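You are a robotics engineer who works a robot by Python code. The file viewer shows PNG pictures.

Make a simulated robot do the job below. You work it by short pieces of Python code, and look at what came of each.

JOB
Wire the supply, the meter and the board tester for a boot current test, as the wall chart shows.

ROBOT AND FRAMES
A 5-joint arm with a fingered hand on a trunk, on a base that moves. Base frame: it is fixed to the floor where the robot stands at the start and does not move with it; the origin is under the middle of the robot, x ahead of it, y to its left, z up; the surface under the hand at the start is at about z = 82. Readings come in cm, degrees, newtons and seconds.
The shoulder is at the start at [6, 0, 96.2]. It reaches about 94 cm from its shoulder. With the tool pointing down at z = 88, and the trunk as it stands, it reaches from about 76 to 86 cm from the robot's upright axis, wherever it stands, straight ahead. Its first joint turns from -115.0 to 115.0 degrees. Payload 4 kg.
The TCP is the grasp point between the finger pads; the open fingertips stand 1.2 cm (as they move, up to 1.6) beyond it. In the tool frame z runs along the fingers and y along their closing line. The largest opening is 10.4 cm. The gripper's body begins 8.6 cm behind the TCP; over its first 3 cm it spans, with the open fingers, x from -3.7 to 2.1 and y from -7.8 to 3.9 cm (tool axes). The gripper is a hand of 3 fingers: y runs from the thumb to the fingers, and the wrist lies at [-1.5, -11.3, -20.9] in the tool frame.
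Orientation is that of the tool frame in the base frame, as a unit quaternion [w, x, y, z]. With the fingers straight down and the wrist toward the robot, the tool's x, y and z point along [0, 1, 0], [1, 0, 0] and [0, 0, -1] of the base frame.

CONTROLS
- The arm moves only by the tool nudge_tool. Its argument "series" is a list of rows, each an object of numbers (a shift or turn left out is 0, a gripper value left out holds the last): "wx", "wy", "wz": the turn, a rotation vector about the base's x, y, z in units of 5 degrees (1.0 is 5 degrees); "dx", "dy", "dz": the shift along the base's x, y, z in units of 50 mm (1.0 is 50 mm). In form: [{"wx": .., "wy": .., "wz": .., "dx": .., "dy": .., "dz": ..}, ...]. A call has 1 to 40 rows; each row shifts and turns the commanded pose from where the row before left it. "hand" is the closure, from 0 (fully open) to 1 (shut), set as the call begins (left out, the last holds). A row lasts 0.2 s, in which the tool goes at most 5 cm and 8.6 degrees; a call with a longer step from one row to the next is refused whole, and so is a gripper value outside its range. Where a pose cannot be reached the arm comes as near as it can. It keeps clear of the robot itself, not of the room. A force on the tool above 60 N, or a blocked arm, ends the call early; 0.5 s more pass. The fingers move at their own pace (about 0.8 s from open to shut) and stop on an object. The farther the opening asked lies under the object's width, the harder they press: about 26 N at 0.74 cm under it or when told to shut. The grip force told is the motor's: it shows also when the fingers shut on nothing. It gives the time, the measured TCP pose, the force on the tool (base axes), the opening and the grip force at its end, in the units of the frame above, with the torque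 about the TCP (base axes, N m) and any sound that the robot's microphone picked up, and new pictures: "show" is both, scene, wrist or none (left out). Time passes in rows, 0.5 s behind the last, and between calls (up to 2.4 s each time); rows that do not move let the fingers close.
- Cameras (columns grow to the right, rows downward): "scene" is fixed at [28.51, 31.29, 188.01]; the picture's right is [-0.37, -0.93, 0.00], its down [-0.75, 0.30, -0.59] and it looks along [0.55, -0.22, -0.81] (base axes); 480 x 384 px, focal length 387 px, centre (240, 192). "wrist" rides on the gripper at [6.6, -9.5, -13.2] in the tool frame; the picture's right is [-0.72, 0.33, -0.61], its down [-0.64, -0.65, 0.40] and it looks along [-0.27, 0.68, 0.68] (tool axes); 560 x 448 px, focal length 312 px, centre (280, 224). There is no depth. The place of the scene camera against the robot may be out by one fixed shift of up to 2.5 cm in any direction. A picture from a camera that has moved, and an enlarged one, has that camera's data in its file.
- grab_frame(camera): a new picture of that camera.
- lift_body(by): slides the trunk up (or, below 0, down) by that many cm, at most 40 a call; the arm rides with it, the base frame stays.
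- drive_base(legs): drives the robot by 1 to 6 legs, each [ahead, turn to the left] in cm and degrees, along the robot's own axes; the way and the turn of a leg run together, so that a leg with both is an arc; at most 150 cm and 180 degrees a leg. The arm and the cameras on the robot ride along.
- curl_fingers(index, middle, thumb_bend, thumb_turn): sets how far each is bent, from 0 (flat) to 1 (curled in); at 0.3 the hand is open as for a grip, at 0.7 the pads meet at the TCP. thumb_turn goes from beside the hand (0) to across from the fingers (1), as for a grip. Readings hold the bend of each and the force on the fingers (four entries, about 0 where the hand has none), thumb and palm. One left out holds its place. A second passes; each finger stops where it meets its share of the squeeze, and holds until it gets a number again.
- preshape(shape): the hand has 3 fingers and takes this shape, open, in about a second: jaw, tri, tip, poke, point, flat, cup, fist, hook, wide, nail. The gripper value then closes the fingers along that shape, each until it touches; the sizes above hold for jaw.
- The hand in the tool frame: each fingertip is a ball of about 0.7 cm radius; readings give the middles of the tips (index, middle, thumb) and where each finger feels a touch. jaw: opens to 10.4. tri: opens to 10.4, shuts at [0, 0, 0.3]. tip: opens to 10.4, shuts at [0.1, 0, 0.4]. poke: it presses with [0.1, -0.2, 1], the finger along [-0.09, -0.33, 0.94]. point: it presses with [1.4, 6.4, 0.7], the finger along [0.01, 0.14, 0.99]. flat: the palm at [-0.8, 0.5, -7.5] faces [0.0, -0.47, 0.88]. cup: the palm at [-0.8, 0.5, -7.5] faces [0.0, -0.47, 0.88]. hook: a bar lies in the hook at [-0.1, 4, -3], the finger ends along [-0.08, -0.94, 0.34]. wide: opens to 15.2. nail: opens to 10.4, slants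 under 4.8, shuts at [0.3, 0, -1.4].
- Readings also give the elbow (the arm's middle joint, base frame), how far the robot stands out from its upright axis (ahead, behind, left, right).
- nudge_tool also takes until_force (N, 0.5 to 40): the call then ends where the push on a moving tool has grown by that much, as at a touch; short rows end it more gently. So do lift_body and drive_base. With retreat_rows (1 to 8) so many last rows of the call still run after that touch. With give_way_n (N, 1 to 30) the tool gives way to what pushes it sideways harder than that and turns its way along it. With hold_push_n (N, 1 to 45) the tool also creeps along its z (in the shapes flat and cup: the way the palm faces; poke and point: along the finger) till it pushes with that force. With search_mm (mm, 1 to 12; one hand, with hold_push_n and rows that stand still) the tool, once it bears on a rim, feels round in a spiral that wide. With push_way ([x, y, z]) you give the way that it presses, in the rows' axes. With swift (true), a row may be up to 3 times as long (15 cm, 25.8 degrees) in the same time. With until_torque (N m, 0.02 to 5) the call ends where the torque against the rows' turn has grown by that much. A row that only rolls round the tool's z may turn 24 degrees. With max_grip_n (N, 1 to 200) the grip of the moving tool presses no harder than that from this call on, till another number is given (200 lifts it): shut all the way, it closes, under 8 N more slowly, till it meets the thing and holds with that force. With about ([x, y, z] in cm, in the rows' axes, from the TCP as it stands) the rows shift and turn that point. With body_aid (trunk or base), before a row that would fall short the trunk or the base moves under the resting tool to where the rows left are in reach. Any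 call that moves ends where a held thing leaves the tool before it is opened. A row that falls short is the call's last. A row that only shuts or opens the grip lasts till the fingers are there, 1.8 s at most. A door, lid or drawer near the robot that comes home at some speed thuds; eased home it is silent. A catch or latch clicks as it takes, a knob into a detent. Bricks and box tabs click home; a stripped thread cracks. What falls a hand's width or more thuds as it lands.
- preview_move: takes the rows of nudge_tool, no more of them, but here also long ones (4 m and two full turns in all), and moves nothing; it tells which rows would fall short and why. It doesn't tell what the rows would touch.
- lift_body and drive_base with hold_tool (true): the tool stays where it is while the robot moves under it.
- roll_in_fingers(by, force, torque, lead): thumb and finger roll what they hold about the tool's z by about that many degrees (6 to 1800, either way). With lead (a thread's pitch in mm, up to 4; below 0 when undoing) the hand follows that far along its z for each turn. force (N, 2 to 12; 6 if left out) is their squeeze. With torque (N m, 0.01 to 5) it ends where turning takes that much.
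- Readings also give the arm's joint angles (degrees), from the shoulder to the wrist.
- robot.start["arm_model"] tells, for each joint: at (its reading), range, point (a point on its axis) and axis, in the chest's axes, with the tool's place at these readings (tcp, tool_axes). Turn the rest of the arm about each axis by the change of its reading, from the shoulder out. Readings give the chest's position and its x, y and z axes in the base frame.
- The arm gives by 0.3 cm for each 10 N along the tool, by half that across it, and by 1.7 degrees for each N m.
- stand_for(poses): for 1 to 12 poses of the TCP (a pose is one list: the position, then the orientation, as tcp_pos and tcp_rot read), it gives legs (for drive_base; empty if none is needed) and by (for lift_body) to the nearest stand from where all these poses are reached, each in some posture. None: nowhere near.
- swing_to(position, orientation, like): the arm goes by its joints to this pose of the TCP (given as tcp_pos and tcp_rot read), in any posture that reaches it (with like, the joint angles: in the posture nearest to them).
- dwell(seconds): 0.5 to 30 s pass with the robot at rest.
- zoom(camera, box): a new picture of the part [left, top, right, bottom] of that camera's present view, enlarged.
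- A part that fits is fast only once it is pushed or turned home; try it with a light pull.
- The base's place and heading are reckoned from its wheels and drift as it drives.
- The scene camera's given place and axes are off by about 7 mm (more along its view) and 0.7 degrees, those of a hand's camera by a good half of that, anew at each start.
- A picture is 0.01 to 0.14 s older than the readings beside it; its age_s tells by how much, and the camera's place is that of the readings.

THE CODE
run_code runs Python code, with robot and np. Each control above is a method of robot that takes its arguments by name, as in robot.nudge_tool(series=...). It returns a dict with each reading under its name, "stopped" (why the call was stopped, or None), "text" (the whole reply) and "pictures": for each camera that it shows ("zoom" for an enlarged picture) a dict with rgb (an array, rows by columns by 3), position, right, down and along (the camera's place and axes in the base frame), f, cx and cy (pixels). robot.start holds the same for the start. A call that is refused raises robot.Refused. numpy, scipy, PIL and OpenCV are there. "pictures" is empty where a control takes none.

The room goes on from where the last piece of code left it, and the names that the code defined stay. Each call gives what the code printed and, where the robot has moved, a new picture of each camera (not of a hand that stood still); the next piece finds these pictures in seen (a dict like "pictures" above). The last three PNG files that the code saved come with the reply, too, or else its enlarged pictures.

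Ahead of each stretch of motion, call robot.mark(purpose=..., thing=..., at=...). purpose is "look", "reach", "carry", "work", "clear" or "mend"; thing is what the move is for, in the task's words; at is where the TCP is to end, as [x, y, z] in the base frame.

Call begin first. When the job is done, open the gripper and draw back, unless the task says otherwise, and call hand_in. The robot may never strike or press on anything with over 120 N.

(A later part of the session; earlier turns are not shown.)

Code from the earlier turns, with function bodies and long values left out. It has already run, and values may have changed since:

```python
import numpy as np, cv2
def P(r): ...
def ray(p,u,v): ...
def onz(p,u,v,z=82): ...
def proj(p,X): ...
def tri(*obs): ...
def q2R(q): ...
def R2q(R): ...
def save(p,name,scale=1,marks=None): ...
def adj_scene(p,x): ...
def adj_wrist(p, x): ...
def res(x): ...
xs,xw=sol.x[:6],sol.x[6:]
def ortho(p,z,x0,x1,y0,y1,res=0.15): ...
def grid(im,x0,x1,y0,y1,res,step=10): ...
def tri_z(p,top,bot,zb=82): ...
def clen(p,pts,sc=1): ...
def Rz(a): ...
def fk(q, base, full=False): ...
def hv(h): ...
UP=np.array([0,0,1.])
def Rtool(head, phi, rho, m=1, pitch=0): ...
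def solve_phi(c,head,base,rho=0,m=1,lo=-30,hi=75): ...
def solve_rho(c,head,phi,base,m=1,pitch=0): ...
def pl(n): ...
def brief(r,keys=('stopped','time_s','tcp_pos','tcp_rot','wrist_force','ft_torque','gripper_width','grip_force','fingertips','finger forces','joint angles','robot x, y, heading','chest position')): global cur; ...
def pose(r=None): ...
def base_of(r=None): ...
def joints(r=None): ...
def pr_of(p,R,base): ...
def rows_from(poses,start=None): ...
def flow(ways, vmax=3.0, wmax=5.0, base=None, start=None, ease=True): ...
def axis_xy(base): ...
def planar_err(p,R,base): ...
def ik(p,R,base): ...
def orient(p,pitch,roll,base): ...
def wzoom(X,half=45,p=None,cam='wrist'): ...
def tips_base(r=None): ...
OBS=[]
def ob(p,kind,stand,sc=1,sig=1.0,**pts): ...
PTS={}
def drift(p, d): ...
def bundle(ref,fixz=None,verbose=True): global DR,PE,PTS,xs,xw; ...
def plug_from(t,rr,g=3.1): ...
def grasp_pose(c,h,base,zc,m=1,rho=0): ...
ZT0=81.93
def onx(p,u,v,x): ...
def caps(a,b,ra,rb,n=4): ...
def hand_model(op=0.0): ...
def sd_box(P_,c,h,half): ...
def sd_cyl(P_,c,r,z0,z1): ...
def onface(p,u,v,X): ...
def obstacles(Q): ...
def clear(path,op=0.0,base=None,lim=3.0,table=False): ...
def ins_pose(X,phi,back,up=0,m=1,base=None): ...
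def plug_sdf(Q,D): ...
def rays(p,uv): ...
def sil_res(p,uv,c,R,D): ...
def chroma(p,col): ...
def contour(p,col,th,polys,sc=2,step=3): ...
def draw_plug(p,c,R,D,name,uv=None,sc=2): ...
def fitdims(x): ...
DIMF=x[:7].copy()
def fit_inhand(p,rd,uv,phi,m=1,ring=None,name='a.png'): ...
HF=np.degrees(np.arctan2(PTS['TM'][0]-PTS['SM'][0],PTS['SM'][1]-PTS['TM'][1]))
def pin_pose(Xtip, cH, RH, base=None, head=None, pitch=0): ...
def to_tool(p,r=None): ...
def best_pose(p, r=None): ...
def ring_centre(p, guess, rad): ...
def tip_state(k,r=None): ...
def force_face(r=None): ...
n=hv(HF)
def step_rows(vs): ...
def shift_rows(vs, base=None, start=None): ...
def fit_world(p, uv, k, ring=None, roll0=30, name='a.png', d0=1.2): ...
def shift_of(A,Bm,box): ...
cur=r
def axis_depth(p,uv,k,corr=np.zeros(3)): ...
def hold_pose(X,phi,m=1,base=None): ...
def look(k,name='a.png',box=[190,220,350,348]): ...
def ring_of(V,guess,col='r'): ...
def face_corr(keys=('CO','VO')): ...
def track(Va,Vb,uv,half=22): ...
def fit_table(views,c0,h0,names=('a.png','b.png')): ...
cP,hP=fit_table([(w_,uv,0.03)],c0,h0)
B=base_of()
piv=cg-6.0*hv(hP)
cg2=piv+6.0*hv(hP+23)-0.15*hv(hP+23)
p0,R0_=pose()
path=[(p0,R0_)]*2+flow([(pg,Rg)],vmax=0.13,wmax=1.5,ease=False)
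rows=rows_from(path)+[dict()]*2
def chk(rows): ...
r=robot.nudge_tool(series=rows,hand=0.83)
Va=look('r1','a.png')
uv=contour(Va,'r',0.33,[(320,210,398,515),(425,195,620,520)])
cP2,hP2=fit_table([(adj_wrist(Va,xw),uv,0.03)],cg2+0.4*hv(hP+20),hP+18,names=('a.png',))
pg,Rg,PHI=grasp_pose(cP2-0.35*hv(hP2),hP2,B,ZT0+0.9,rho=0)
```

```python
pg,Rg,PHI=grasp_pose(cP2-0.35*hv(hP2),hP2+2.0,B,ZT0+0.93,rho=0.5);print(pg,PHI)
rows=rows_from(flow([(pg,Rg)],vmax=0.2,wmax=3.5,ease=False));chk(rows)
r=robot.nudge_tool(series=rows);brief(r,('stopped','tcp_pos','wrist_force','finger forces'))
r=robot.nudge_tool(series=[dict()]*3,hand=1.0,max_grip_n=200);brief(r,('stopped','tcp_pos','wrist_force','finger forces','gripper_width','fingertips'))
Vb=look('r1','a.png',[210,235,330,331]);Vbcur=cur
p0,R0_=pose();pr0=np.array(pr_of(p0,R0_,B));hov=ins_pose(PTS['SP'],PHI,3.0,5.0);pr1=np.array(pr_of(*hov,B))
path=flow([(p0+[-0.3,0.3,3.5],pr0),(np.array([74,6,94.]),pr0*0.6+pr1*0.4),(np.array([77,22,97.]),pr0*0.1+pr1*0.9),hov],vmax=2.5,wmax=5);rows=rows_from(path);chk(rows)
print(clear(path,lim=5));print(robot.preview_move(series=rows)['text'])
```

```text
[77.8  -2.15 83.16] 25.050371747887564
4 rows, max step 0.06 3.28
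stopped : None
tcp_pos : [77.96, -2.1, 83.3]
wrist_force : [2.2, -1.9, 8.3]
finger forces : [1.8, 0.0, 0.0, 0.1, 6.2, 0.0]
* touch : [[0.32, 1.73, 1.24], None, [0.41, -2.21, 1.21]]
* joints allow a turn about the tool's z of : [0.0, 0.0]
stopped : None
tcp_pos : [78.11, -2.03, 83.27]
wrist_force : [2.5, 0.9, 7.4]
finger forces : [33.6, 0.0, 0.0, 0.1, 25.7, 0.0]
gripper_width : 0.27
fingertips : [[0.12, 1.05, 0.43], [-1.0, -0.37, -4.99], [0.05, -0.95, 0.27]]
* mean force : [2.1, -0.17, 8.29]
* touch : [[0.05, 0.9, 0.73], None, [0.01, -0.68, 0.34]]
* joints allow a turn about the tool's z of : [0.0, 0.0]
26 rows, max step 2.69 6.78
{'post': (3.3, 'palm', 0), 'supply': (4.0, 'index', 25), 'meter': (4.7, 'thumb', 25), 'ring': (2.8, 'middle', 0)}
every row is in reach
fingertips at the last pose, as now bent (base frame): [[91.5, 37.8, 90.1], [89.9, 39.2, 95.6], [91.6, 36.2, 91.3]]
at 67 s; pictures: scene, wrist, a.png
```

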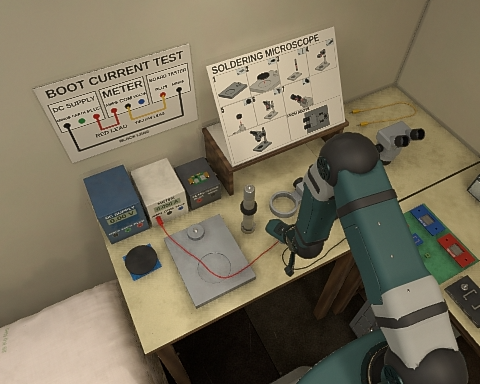

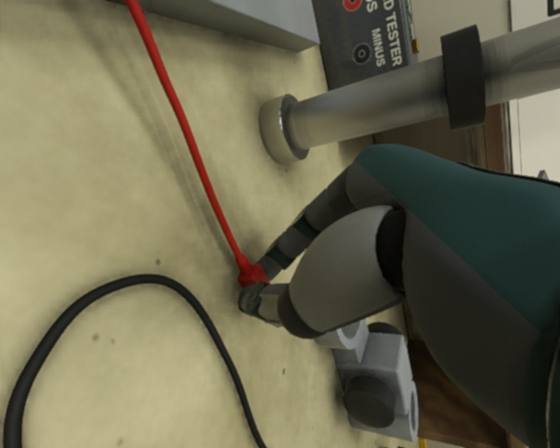

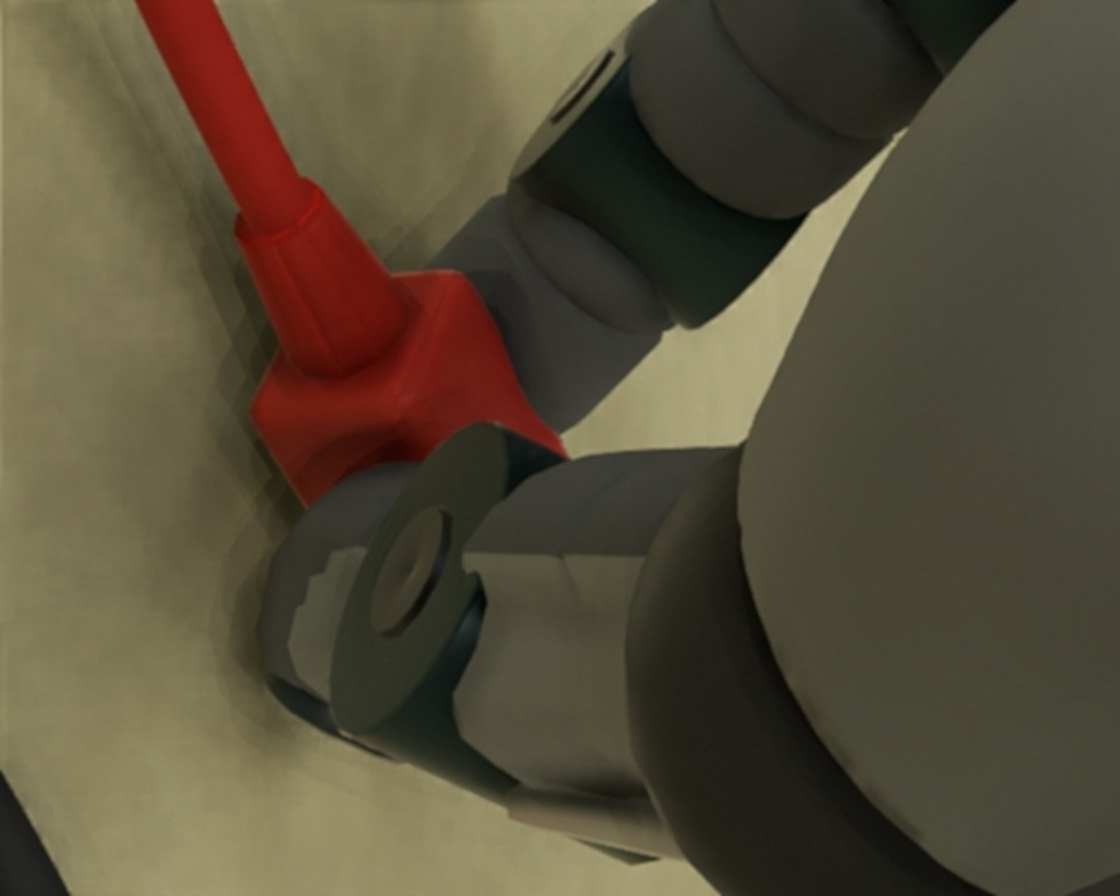

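```python
robot.mark(purpose='carry',thing='red lead, second plug to supply PLUS',at=[float(x) for x in ins_pose(PTS['SP'],PHI,0)[0]])
r=robot.nudge_tool(series=rows);brief(r);print(hov[0])
V13=look('x','a.png',[210,235,330,331]);V13cur=cur;Vf=P(robot.grab_frame(camera='wrist'))
V13b=wzoom(PTS['SP']+[0,-2,0],70,adj_wrist(Vf,xw));save(adj_wrist(V13b,xw),'b.png',2,[PTS[k] for k in('AM','CO','VO','SP','EA')])
```

```text
stopped : None
time_s : 72.9
tcp_pos : [91.29, 37.15, 90.97]
tcp_rot : [0.216, -0.101, 0.941, -0.239]
wrist_force : [-1.0, 0.0, -1.5]
ft_torque : [0.02, -0.01, 0.0]
gripper_width : 0.09
grip_force : 11.7
fingertips : [[0.12, 0.89, 0.52], [-0.87, -0.14, -5.93], [0.13, -1.03, 0.3]]
finger forces : [18.8, 0.0, 0.0, 0.0, 18.7, 0.0]
joint angles : [-27.3, 71.8, 0.0, 53.2, 0.0, 33.4, -76.9]
robot x, y, heading : [23.9, 0.98, 4.9]
chest position : [23.83, 1.02, 124.03]
* touch : [[0.14, 0.59, 0.48], None, [0.11, -0.6, 0.28]]
* joints allow a turn about the tool's z of : [0.0, -10.0]
[91.63 37.24 91.42]
at 73 s; pictures: scene, wrist, a.png, b.png
```

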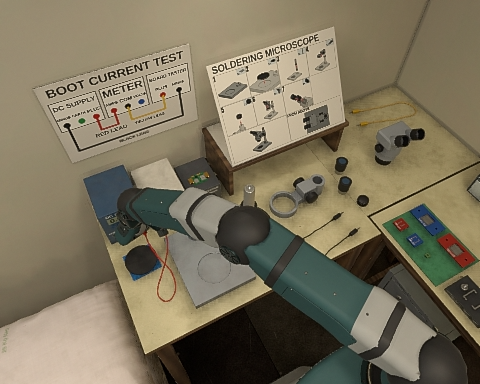

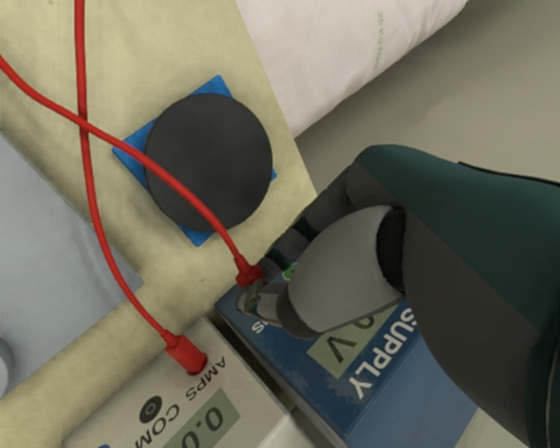

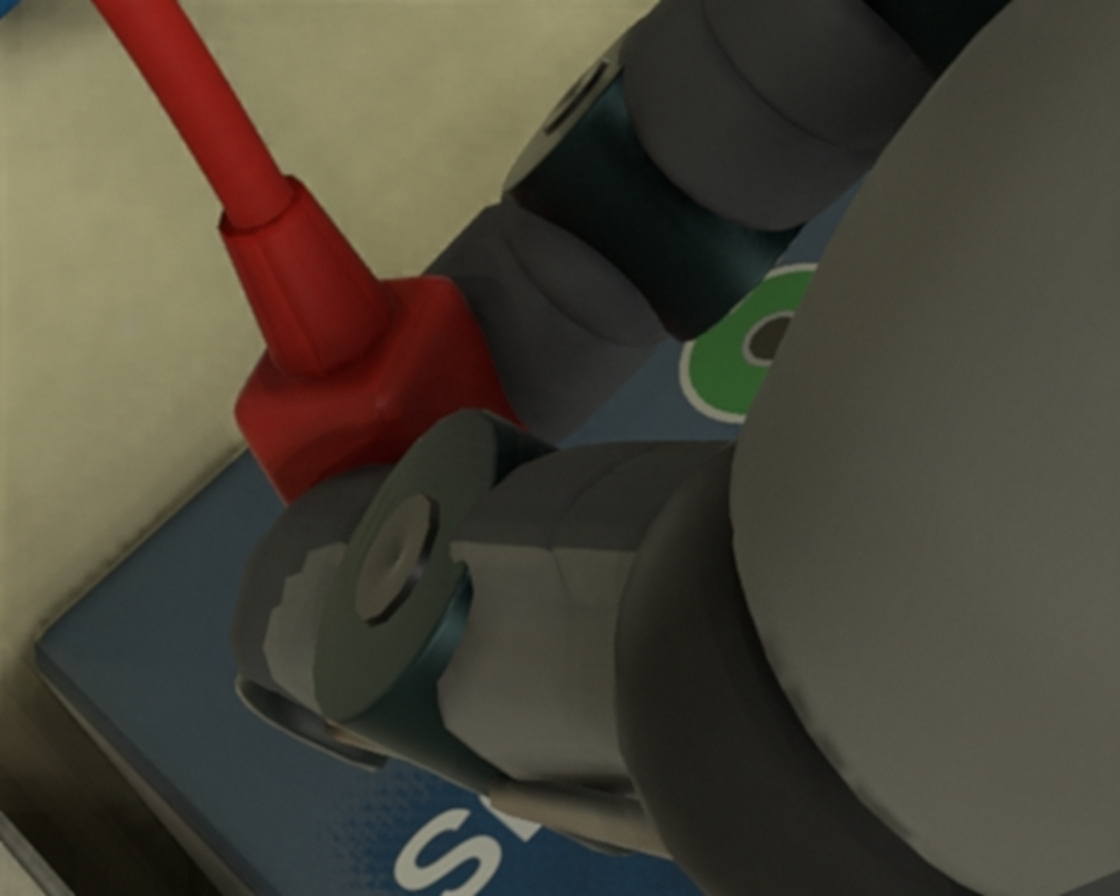

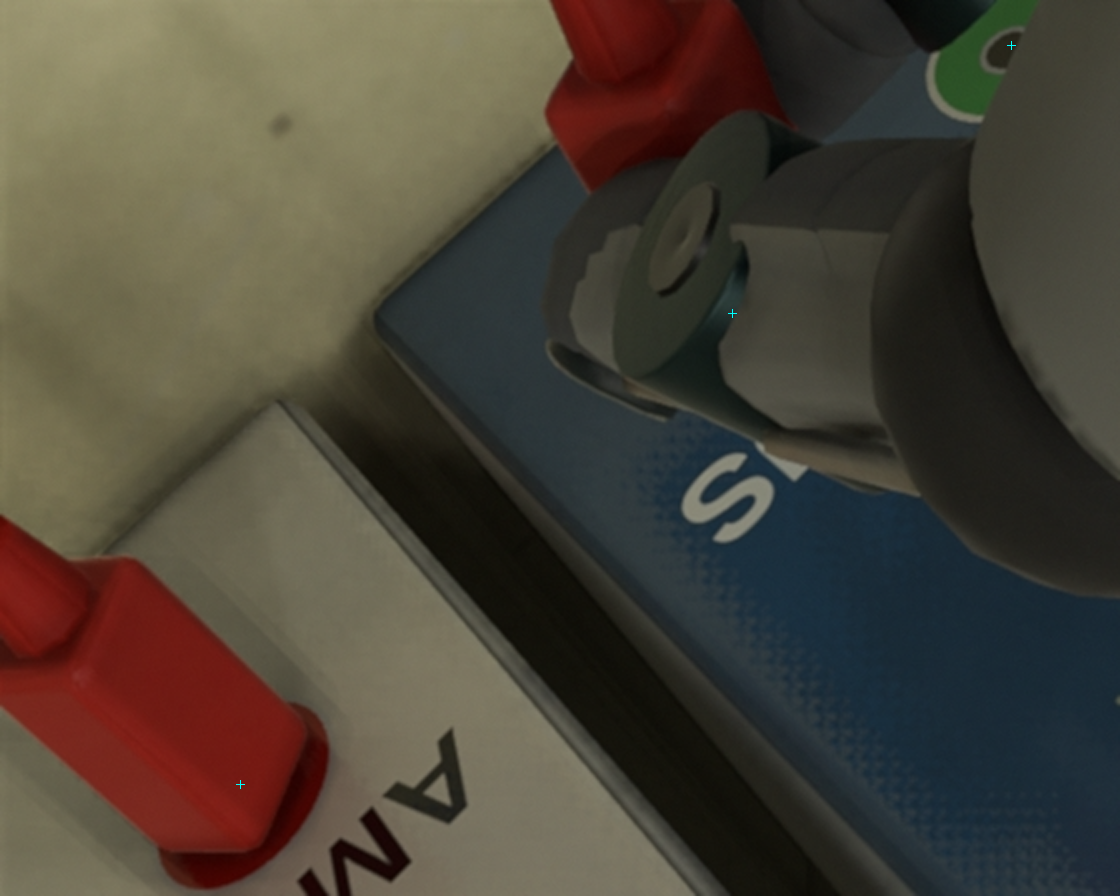

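```python
ob(V13,'w',1,2,1.5,EA=(773,338))
Vk=wzoom(PTS['CO'],48,adj_wrist(Vf,xw));w_=adj_wrist(Vk,xw);g=proj(w_,PTS['CO']);c=ring_centre(Vk,g,0.27*Vk['f']/np.linalg.norm(PTS['CO']-w_['position']));print(g,c);OBS.append(('CO',Vk,*c,'w',1,1.0))
s_=bundle(1,fixz=ZT0+0.58,verbose=False);print({k:PTS[k] for k in('AM','CO','SP','SM','TP','TM')},PE['SP'])
uv=contour(V13,'r',0.33,[(200,232,284,490),(305,182,480,312)])
cH,RH=fit_inhand(V13,V13cur,uv,PHI,ring=np.array([262,203])/2,name='a.png')
print(best_pose(V13)[0],pose()[0])
```

```text
[281.18 230.01] [283.1  235.42]
scene [-0.11  1.22 -0.79 -0.    0.21 -0.19] wrist [ 0.46  0.07  0.25 -0.02  0.1   0.09] +- [0.1  0.09 0.13 0.16 0.16 0.13] drift {0: array([0.63, 0.06, 0.04])} rms 0.32 max 1.5
{'AM': array([97.32, 31.69, 85.89]), 'CO': array([97.68, 27.9 , 85.89]), 'SP': array([96.76, 37.45, 85.89]), 'SM': array([96.03, 45.01, 85.89]), 'TP': array([98.63, 17.73, 85.89]), 'TM': array([99.1 , 12.96, 85.9 ])} [0.13 0.11 0.15]
centre [-0.   -0.04  0.9 ] roll,pitch,yaw [-2.62  0.27 -3.66] +- [0.03 0.05 0.08 2.52 1.36 1.49] axis [-0.9  -0.06  0.43] tip [-2.71 -0.24  2.18] rms 0.36
[91.39 37.07 90.95] [91.29 37.15 90.97]
at 73 s; pictures: a.png
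```

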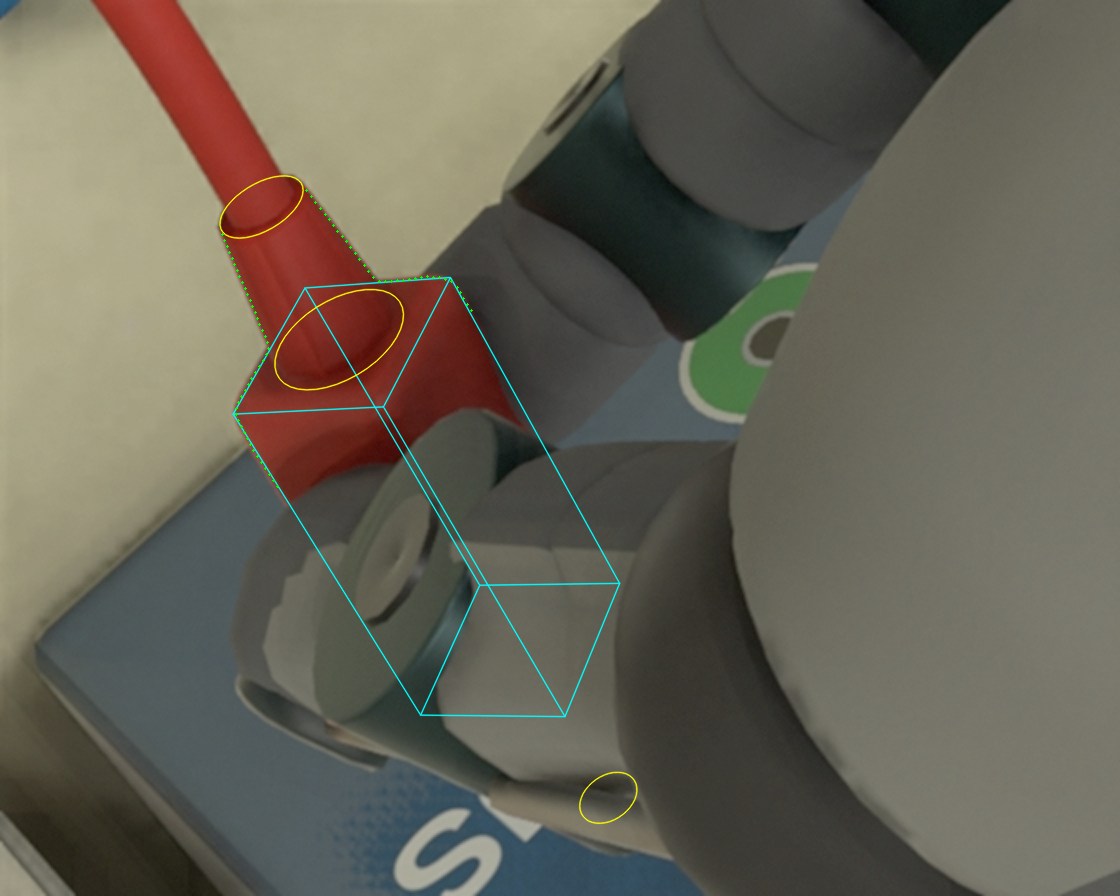

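```python
def ease_in(k,V,upto=1.0,uf=3.0):
    n=hv(HF);st0=best_pose(V)
    way=[pin_pose(PTS[k]-1.5*n+UP*0.8,cH,RH),pin_pose(PTS[k]-0.6*n,cH,RH)]
    path=flow(way,vmax=0.55,start=st0,ease=False)+[pin_pose(PTS[k]+d*n,cH,RH) for d in np.arange(-0.45,upto,0.11)]
    rows=rows_from(path,st0);chk(rows);print(clear(path+[pin_pose(PTS[k]+1.9*n,cH,RH)],table=True))
    return rows,pin_pose(PTS[k]+1.6*n,cH,RH)[0]
rows,end=ease_in('SP',V13)
robot.mark(purpose='work',thing='red lead, second plug into supply PLUS',at=[float(x) for x in end])
r=robot.nudge_tool(series=rows,until_force=3);brief(r);print(tip_state('SP'),force_face())
V14=look('x','b.png',[210,235,330,331]);draw_plug(to_tool(V14),cH,RH,DIMF,'a.png')
g=track(V13,V14,np.array([262,203])/2+[5,12])-[5,12];print(g*2,axis_depth(V14,g,'SP'))
```

```text
23 rows, max step 0.64 0.87
row 23 ik [-26.33  95.88  12.32  51.19 -81.52] 0.201
{'supply': (0.4, 'thumb', 23), 'meter': (2.2, 'thumb', 23), 'disc': (1.3, 'index', 8)}
stopped : stopped in row 20: the force on the tool changed by as much as was asked; the commanded pose now lies on the row's line, as far along as the tool got
time_s : 77.6
tcp_pos : [93.66, 37.68, 86.61]
tcp_rot : [0.215, -0.132, 0.935, -0.248]
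wrist_force : [-0.6, -0.1, 0.1]
ft_torque : [-0.02, 0.02, 0.01]
gripper_width : 0.23
grip_force : 18.1
fingertips : [[0.12, 0.89, 0.52], [-0.91, -0.3, -5.76], [0.13, -1.03, 0.3]]
finger forces : [19.2, 0.0, 0.0, 0.1, 19.9, 0.0]
joint angles : [-26.8, 86.6, 0.0, 30.5, 0.0, 43.0, -80.8]
robot x, y, heading : [23.91, 0.98, 4.9]
chest position : [23.7, 1.12, 123.93]
* touch : [[0.1, 0.55, 0.55], None, [0.05, -0.76, 0.34]]
* joints allow a turn about the tool's z of : [0.0, 0.0]
* stopped in row 20 : the force on the tool changed by as much as was asked; the commanded pose now lies on the row's line, as far along as the tool got
tip depth 0.32 left 0.07 up 0.04 | yaw -0.1 pitch 0.2 [-0.61 -0.04  0.1 ]
[254. 201.] (np.float64(0.45), array([-0.  ,  0.02,  0.01]))
at 78 s; pictures: scene, wrist, b.png, a.png
```

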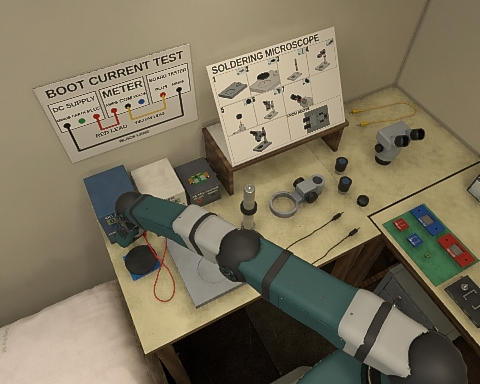

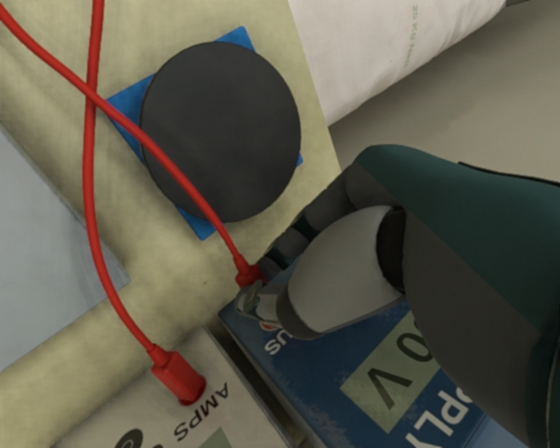

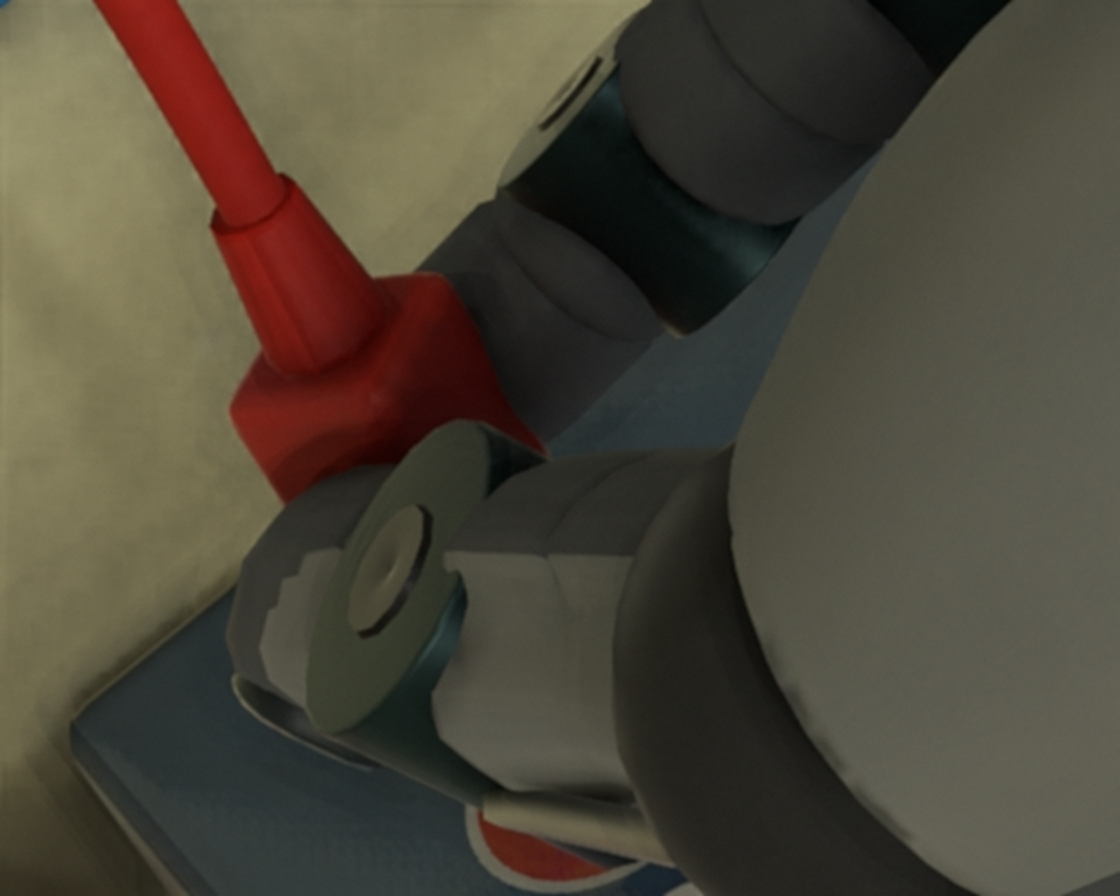

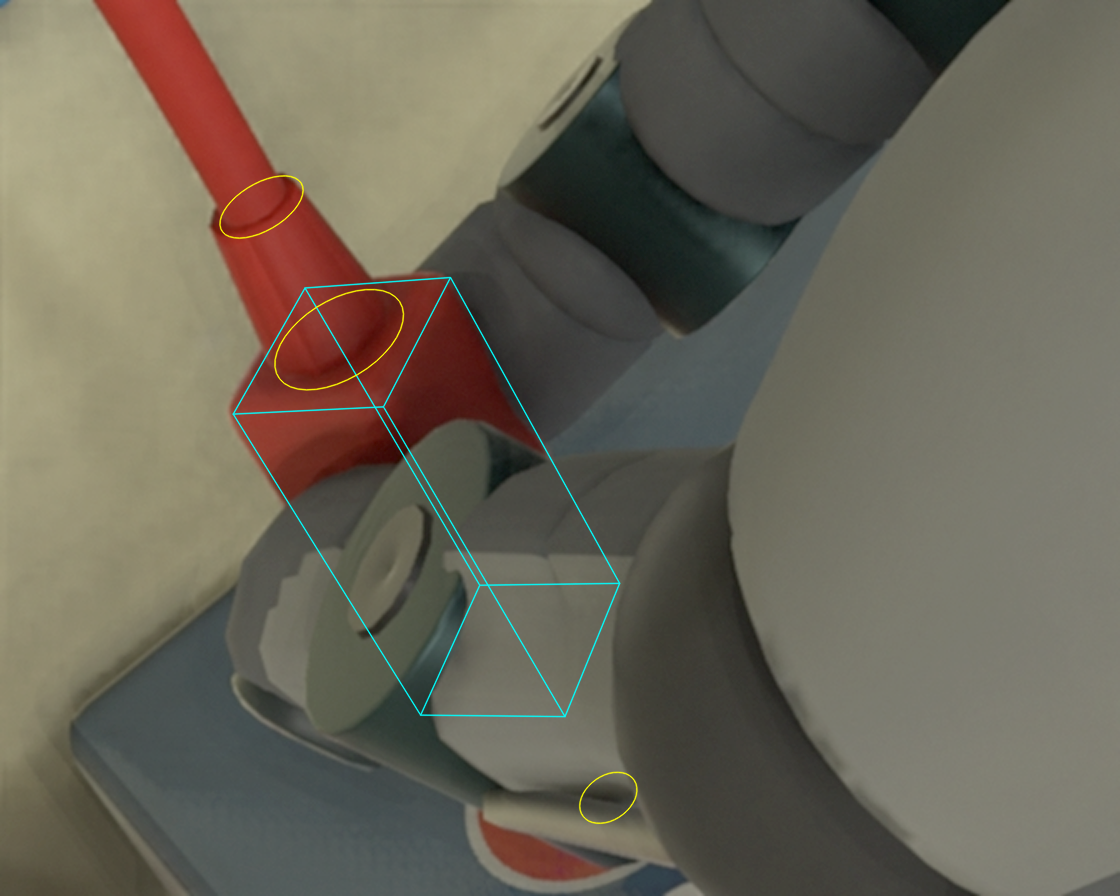

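```python
rows=shift_rows([0.2*n]*10);print(robot.preview_move(series=rows)['text'])
B=base_of()
for dz in(0,-6,-12,-16):
    Bz=(*B[:3],B[3]+dz)
    print(dz,[ik(*pin_pose(PTS['SP']+d*n,cH,RH),Bz)[0][2].round() for d in(0.4,1.6,2.2)],'SM',[[ik(*ins_pose(PTS['SM'],ph,-0.8),Bz)[0][2].round(),ik(*ins_pose(PTS['SM'],ph,-0.8),Bz)[1]] for ph in(30,36,43)])
    for nm in('b1','b2'):
        c,h=plug_from(PTS[nm+'t'],PTS[nm+'r']);pg,Rg,ph=grasp_pose(c,h,Bz,82.9);print('   ',nm,round(ph),ik(pg,Rg,Bz)[0],ik(pg+[0,0,6],Rg,Bz)[0])
```

```text
would fall short: row 7, 10 (row 7: the arm is stretched; short by 0.5 cm and 0.0 degrees; the last pose is in reach with the trunk moved by -10.0 cm; with body_aid the robot looks for a place from which the rows are in reach)
fingertips at the last pose, as now bent (base frame): [[95.8, 38.4, 85.7], [93.9, 40.4, 91.6], [95.9, 36.8, 86.9]]
0 [np.float64(30.0), np.float64(12.0), np.float64(12.0)] SM [[np.float64(12.0), 0.603], [np.float64(28.0), 0.025], [np.float64(44.0), 0.029]]
    b1 35 [ 28.39  62.56 113.17 -44.87 -49.35] [ 28.39  52.42 118.92 -40.49 -49.35]
    b2 42 [ 33.01  64.32 123.26 -61.41 -56.57] [ 33.01  53.26 129.87 -56.95 -56.57]
-6 [np.float64(39.0), np.float64(29.0), np.float64(21.0)] SM [[np.float64(12.0), 0.103], [np.float64(39.0), 0.025], [np.float64(51.0), 0.029]]
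    b1 35 [ 28.39  52.42 118.92 -40.49 -49.35] [ 28.39  42.28 123.02 -34.45 -49.35]
    b2 42 [ 33.01  53.26 129.87 -56.95 -56.57] [ 33.01  41.67 134.86 -50.36 -56.57]
-12 [np.float64(42.0), np.float64(34.0), np.float64(28.0)] SM [[np.float64(24.0), 0.021], [np.float64(43.0), 0.025], [np.float64(55.0), 0.029]]
    b1 35 [ 28.39  42.28 123.02 -34.45 -49.35] [ 28.39  32.4  125.38 -26.92 -49.34]
    b2 42 [ 33.01  41.67 134.86 -50.36 -56.57] [ 33.01  29.84 138.04 -41.7  -56.57]
-16 [np.float64(42.0), np.float64(34.0), np.float64(29.0)] SM [[np.float64(25.0), 0.021], [np.float64(44.0), 0.025], [np.float64(56.0), 0.029]]
    b1 35 [ 28.39  35.64 124.79 -29.58 -49.34] [ 28.39  26.13 125.95 -21.23 -49.34]
    b2 42 [ 33.01  33.78 137.2  -44.8  -56.57] [ 33.01  22.09 139.05 -34.96 -56.57]
at 78 s; pictures: scene, wrist
```

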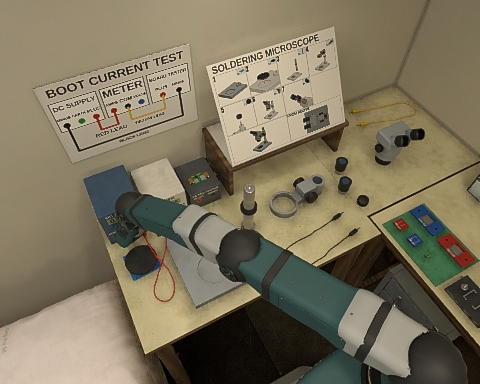

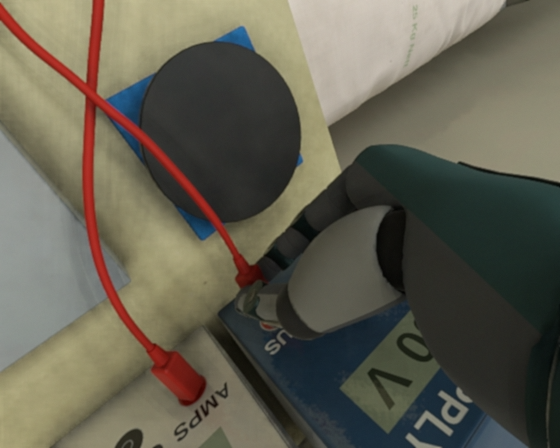

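```python
r=robot.lift_body(by=-10,hold_tool=True,until_force=4);brief(r);print(tip_state('SP'),force_face())
V15=look('x','b.png',[210,235,330,331]);draw_plug(to_tool(V15),cH,RH,DIMF,'a.png')
g=track(V13,V15,np.array([262,203])/2+[5,12])-[5,12];print(g*2,axis_depth(V15,g,'SP'))
```

```text
stopped : None
time_s : 81.3
tcp_pos : [93.67, 37.67, 86.64]
tcp_rot : [0.215, -0.132, 0.935, -0.248]
wrist_force : [-0.7, -1.5, 0.5]
ft_torque : [-0.02, 0.0, -0.03]
gripper_width : 0.18
grip_force : 11.6
fingertips : [[0.19, 0.91, 0.48], [-0.89, -0.18, -5.87], [0.21, -1.16, 0.27]]
finger forces : [13.2, 0.1, 0.0, 0.1, 14.1, 0.1]
joint angles : [-26.8, 84.3, 0.0, 32.9, 0.0, 42.9, -80.8]
robot x, y, heading : [23.9, 0.98, 4.9]
chest position : [23.75, 1.04, 122.54]
* touch : [[0.15, 0.49, 0.49], None, [0.09, -0.67, 0.36]]
* out of reach, approached as far as the arm can : row 1
tip depth 0.33 left 0.06 up 0.07 | yaw -0.1 pitch 0.2 [-0.84 -1.43  0.5 ]
[242. 199.] (np.float64(0.44), array([ 0.  , -0.03, -0.01]))
at 81 s; pictures: scene, wrist, b.png, a.png
```

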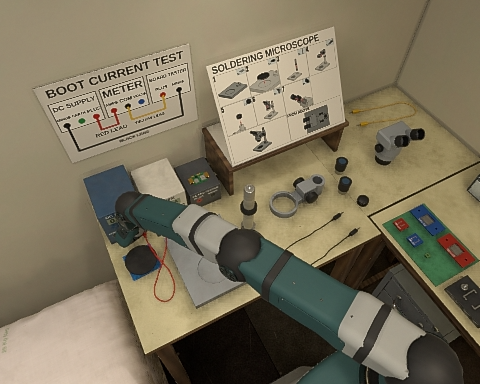

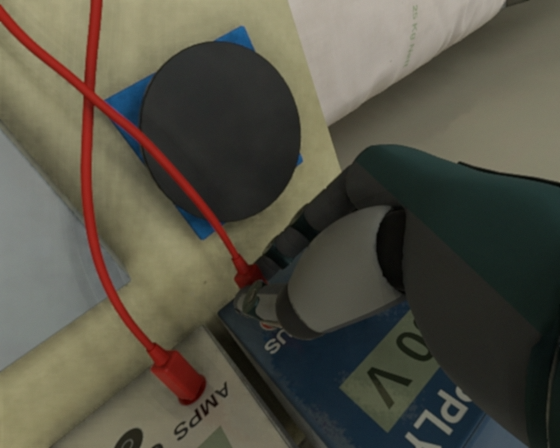

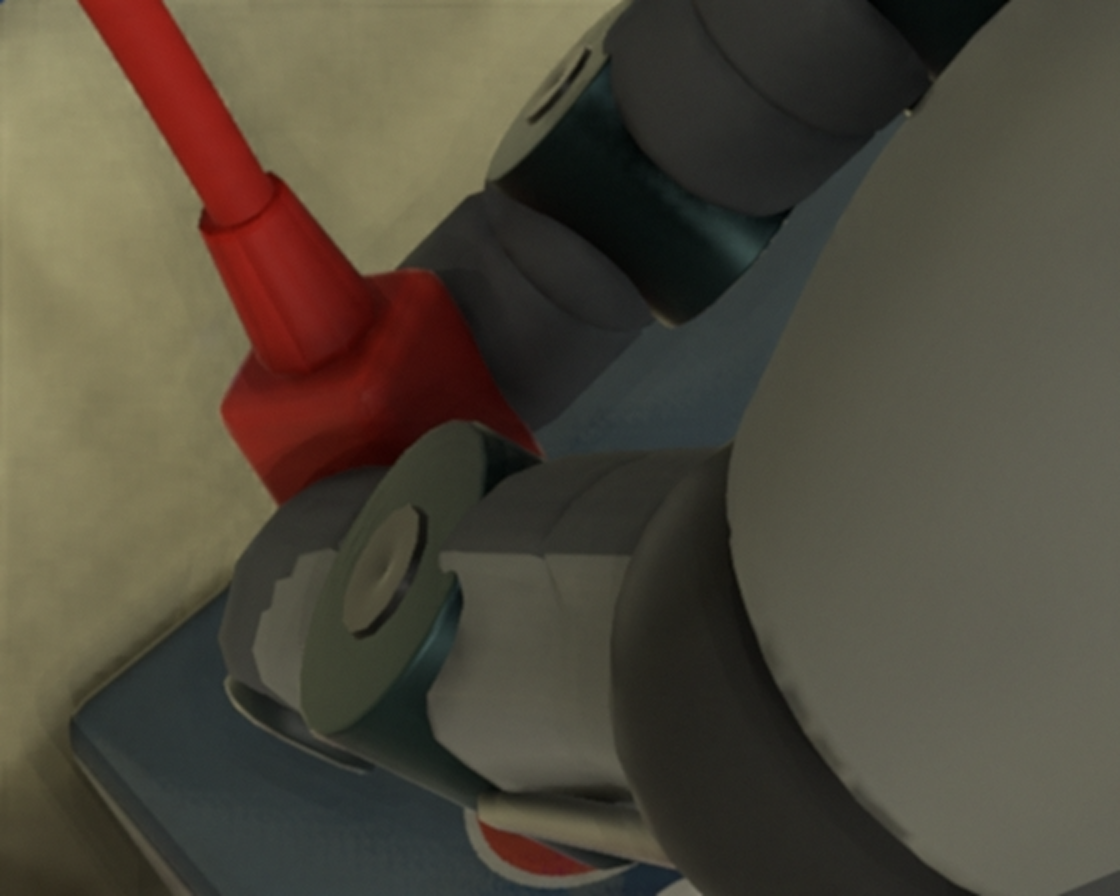

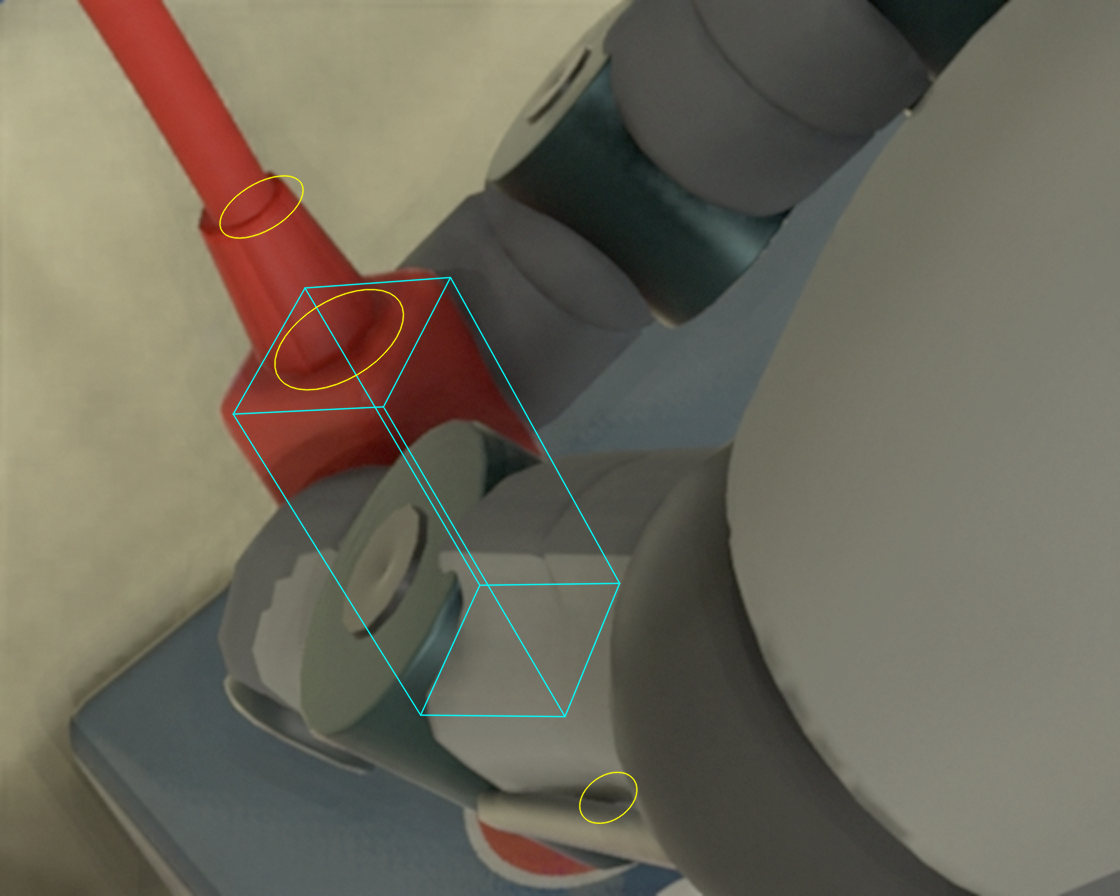

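```python
print(r['text'])
print(robot.preview_move(series=[dict()])['text'])
print(robot.preview_move(series=shift_rows([0.2*n]*10))['text'])
r=robot.lift_body(by=-8,hold_tool=True);print(r['text']);cur=r;print(tip_state('SP'),force_face())
```

```text
time_s: 81.3
tcp_pos: [93.67, 37.67, 86.64]
tcp_rot: [0.215, -0.132, 0.935, -0.248]
wrist_force: [-0.7, -1.5, 0.5]
ft_torque: [-0.02, 0.0, -0.03]
gripper_width: 0.18
grip_force: 11.6
shape: tip
bend: [0.66, 1.0, 0.68, 1.0]
finger forces: [13.2, 0.1, 0.0, 0.1, 14.1, 0.1]
fingertips: [[0.19, 0.91, 0.48], [-0.89, -0.18, -5.87], [0.21, -1.16, 0.27]]
touch: [[0.15, 0.49, 0.49], -, [0.09, -0.67, 0.36]]
joint angles: [-26.8, 84.3, 0.0, 32.9, 0.0, 42.9, -80.8]
elbow: [58.8, 19.57, 122.12]
out of reach, approached as far as the arm can: row 1
trunk travel left (down, up): [-74.0, 25.0]
robot x, y, heading: [23.9, 0.98, 4.9]
stands out: [74.4, 28.6, 38.3, 32.6]
chest position: [23.75, 1.04, 122.54]
chest axes: [[0.996, 0.0894, 0.0001], [-0.0894, 0.996, -0.0001], [-0.0001, 0.0001, 1.0]]
every row is in reach
fingertips at the last pose, as now bent (base frame): [[93.7, 38.1, 85.7], [91.8, 40.2, 91.7], [93.9, 36.5, 86.9]]
would fall short: row 8, 10 (row 8: the arm is stretched; short by 0.4 cm and 0.0 degrees; the last pose is in reach with the trunk moved by -5.0 cm; with body_aid the robot looks for a place from which the rows are in reach)
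fingertips at the last pose, as now bent (base frame): [[95.7, 38.3, 85.7], [93.8, 40.5, 91.6], [95.9, 36.7, 87.0]]
time_s: 83.1
tcp_pos: [93.71, 37.63, 86.63]
tcp_rot: [0.214, -0.133, 0.935, -0.248]
wrist_force: [-0.2, 0.8, -0.7]
ft_torque: [0.03, 0.0, -0.01]
gripper_width: 0.18
grip_force: 11.9
shape: tip
bend: [0.66, 1.0, 0.68, 1.0]
finger forces: [13.3, 0.0, 0.0, 0.0, 13.3, 0.0]
fingertips: [[0.19, 0.91, 0.48], [-0.89, -0.18, -5.87], [0.21, -1.16, 0.27]]
touch: [[0.13, 0.5, 0.46], -, [0.18, -0.68, 0.4]]
joint angles: [-26.8, 84.1, 0.0, 33.0, 0.0, 43.0, -80.8]
elbow: [58.57, 19.53, 122.43]
out of reach, approached as far as the arm can: row 1
trunk travel left (down, up): [-73.9, 25.1]
robot x, y, heading: [23.9, 0.98, 4.9]
stands out: [74.4, 28.6, 38.3, 32.6]
chest position: [23.75, 1.05, 122.49]
chest axes: [[0.996, 0.0894, 0.0], [-0.0894, 0.996, -0.0002], [0.0, 0.0002, 1.0]]
tip depth 0.37 left 0.02 up 0.06 | yaw -0.1 pitch 0.1 [-0.12  0.82 -0.7 ]
at 83 s; pictures: scene, wrist
```

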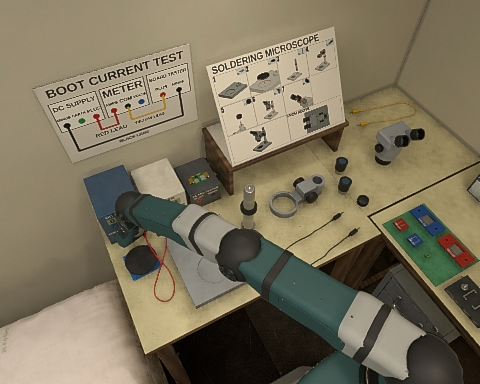

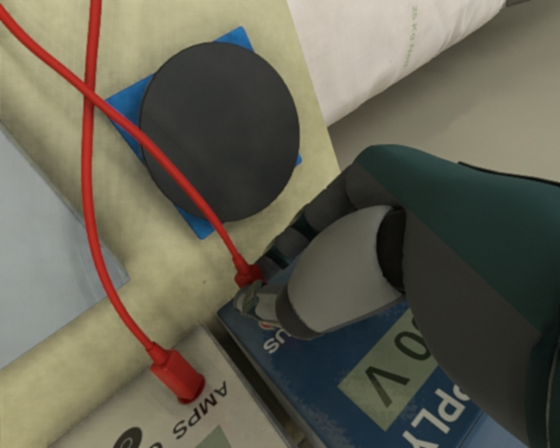

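```python
rows=shift_rows([0.125*n]*11)+[dict(),dict(),dict()];print(robot.preview_move(series=rows)['text'])
r=robot.nudge_tool(series=rows,until_force=14);brief(r);print(tip_state('SP'),force_face())
V16=look('x','b.png',[210,235,330,331])
g=track(V13,V16,np.array([262,203])/2+[5,12])-[5,12];print(g*2,axis_depth(V16,g,'SP'))
```

```text
every row is in reach
fingertips at the last pose, as now bent (base frame): [[95.0, 38.3, 85.8], [93.1, 40.4, 91.7], [95.2, 36.6, 87.1]]
stopped : None
time_s : 86.3
tcp_pos : [94.55, 37.92, 86.7]
tcp_rot : [0.212, -0.134, 0.935, -0.251]
wrist_force : [-13.6, -0.7, 1.6]
ft_torque : [-0.01, 0.09, 0.01]
gripper_width : 0.18
grip_force : 26.6
fingertips : [[0.14, 0.91, 0.52], [-0.81, -0.34, -5.83], [0.33, -1.1, 0.29]]
finger forces : [27.0, 0.1, 0.1, 0.1, 27.4, 0.0]
joint angles : [-26.5, 91.3, 0.0, 18.7, 0.0, 50.6, -81.1]
robot x, y, heading : [23.9, 0.98, 4.9]
chest position : [23.72, 1.17, 122.51]
* mean force : [-12.69, -0.09, 1.42]
* touch : [[0.21, 0.48, 0.53], None, [0.46, -0.54, 0.33]]
* joints allow a turn about the tool's z of : [0.0, 0.0]
tip depth 1.23 left 0.23 up 0.12 | yaw -0.1 pitch -0.2 [-12.64   1.11   1.42]
[240. 155.] (np.float64(0.99), array([-0.02,  0.24,  0.05]))
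at 86 s; pictures: scene, wrist, b.png
```

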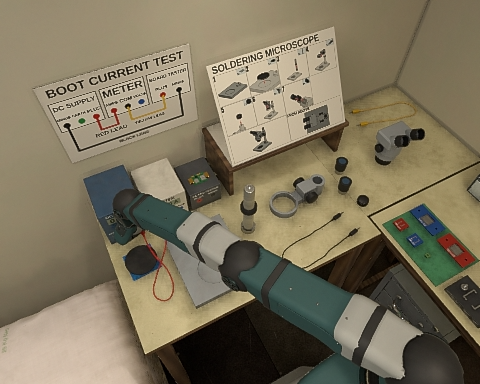

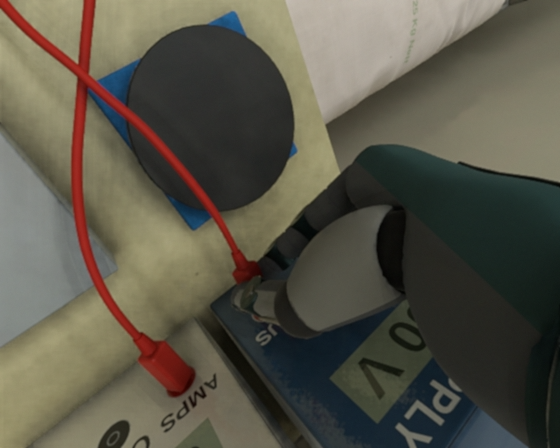

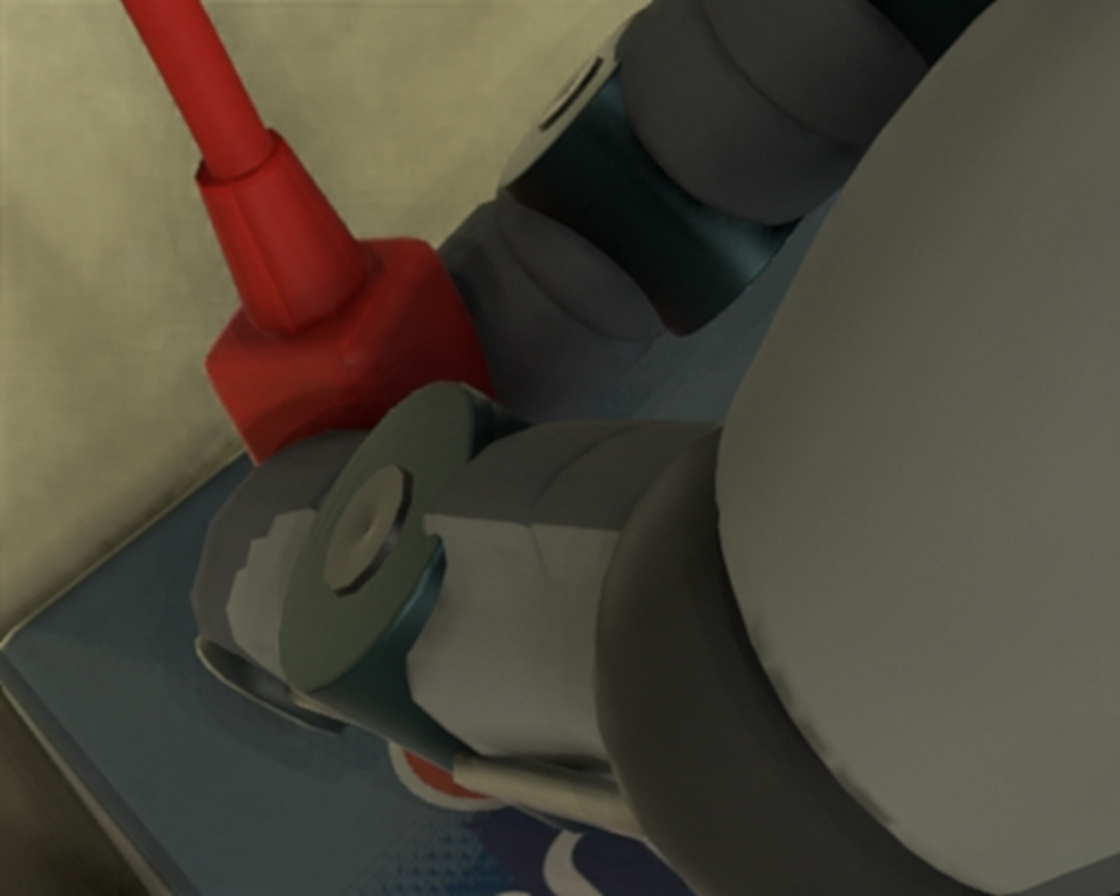

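```python
p0,R0_=pose();cmd=(np.array([93.71,37.63,86.63])+1.375*n,q2R([0.214,-0.133,0.935,-0.248]))
pg,Rg=hold_pose(PTS['SP']-2.4*n,37);print(pg,cmd[0],ik(pg+1.2*n,Rg,base_of()))
path=[(cmd[0]-0.45*n,cmd[1])]*2+flow([(pg,Rg)],vmax=0.4,wmax=3,start=(cmd[0]-0.45*n,cmd[1]));rows=rows_from(path,cmd);chk(rows);print(clear(path,0.4))
robot.mark(purpose='work',thing='red plug in supply PLUS, press it home',at=[float(x) for x in pg+0.6*n])
r=robot.nudge_tool(series=rows,hand=0.81);brief(r,('stopped','tcp_pos','wrist_force','finger forces','fingertips'));print(pg)
Va=look('SP','a.png')
uv=contour(Va,'r',0.33,[(300,300,440,510),(460,260,660,500)])
```

```text
[94.13 37.43 86.11] [95.08 37.76 86.63] (array([-26.09,  76.84,  52.6 ,  18.19, -84.51]), 0.036)
8 rows, max step 0.45 2.59
{'supply': (1.0, 'thumb', 1), 'meter': (2.2, 'thumb', 0), 'disc': (1.4, 'index', 7)}
stopped : None
tcp_pos : [94.08, 37.39, 86.31]
wrist_force : [-0.2, -0.7, 0.1]
finger forces : [0.0, 0.0, 0.0, 0.1, 0.0, 0.0]
fingertips : [[0.01, 1.72, 0.44], [-0.94, -0.43, -4.83], [0.08, -1.83, 0.27]]
* joints allow a turn about the tool's z of : [0.0, -10.0]
[94.13 37.43 86.11]
at 88 s; pictures: scene, wrist, a.png
```

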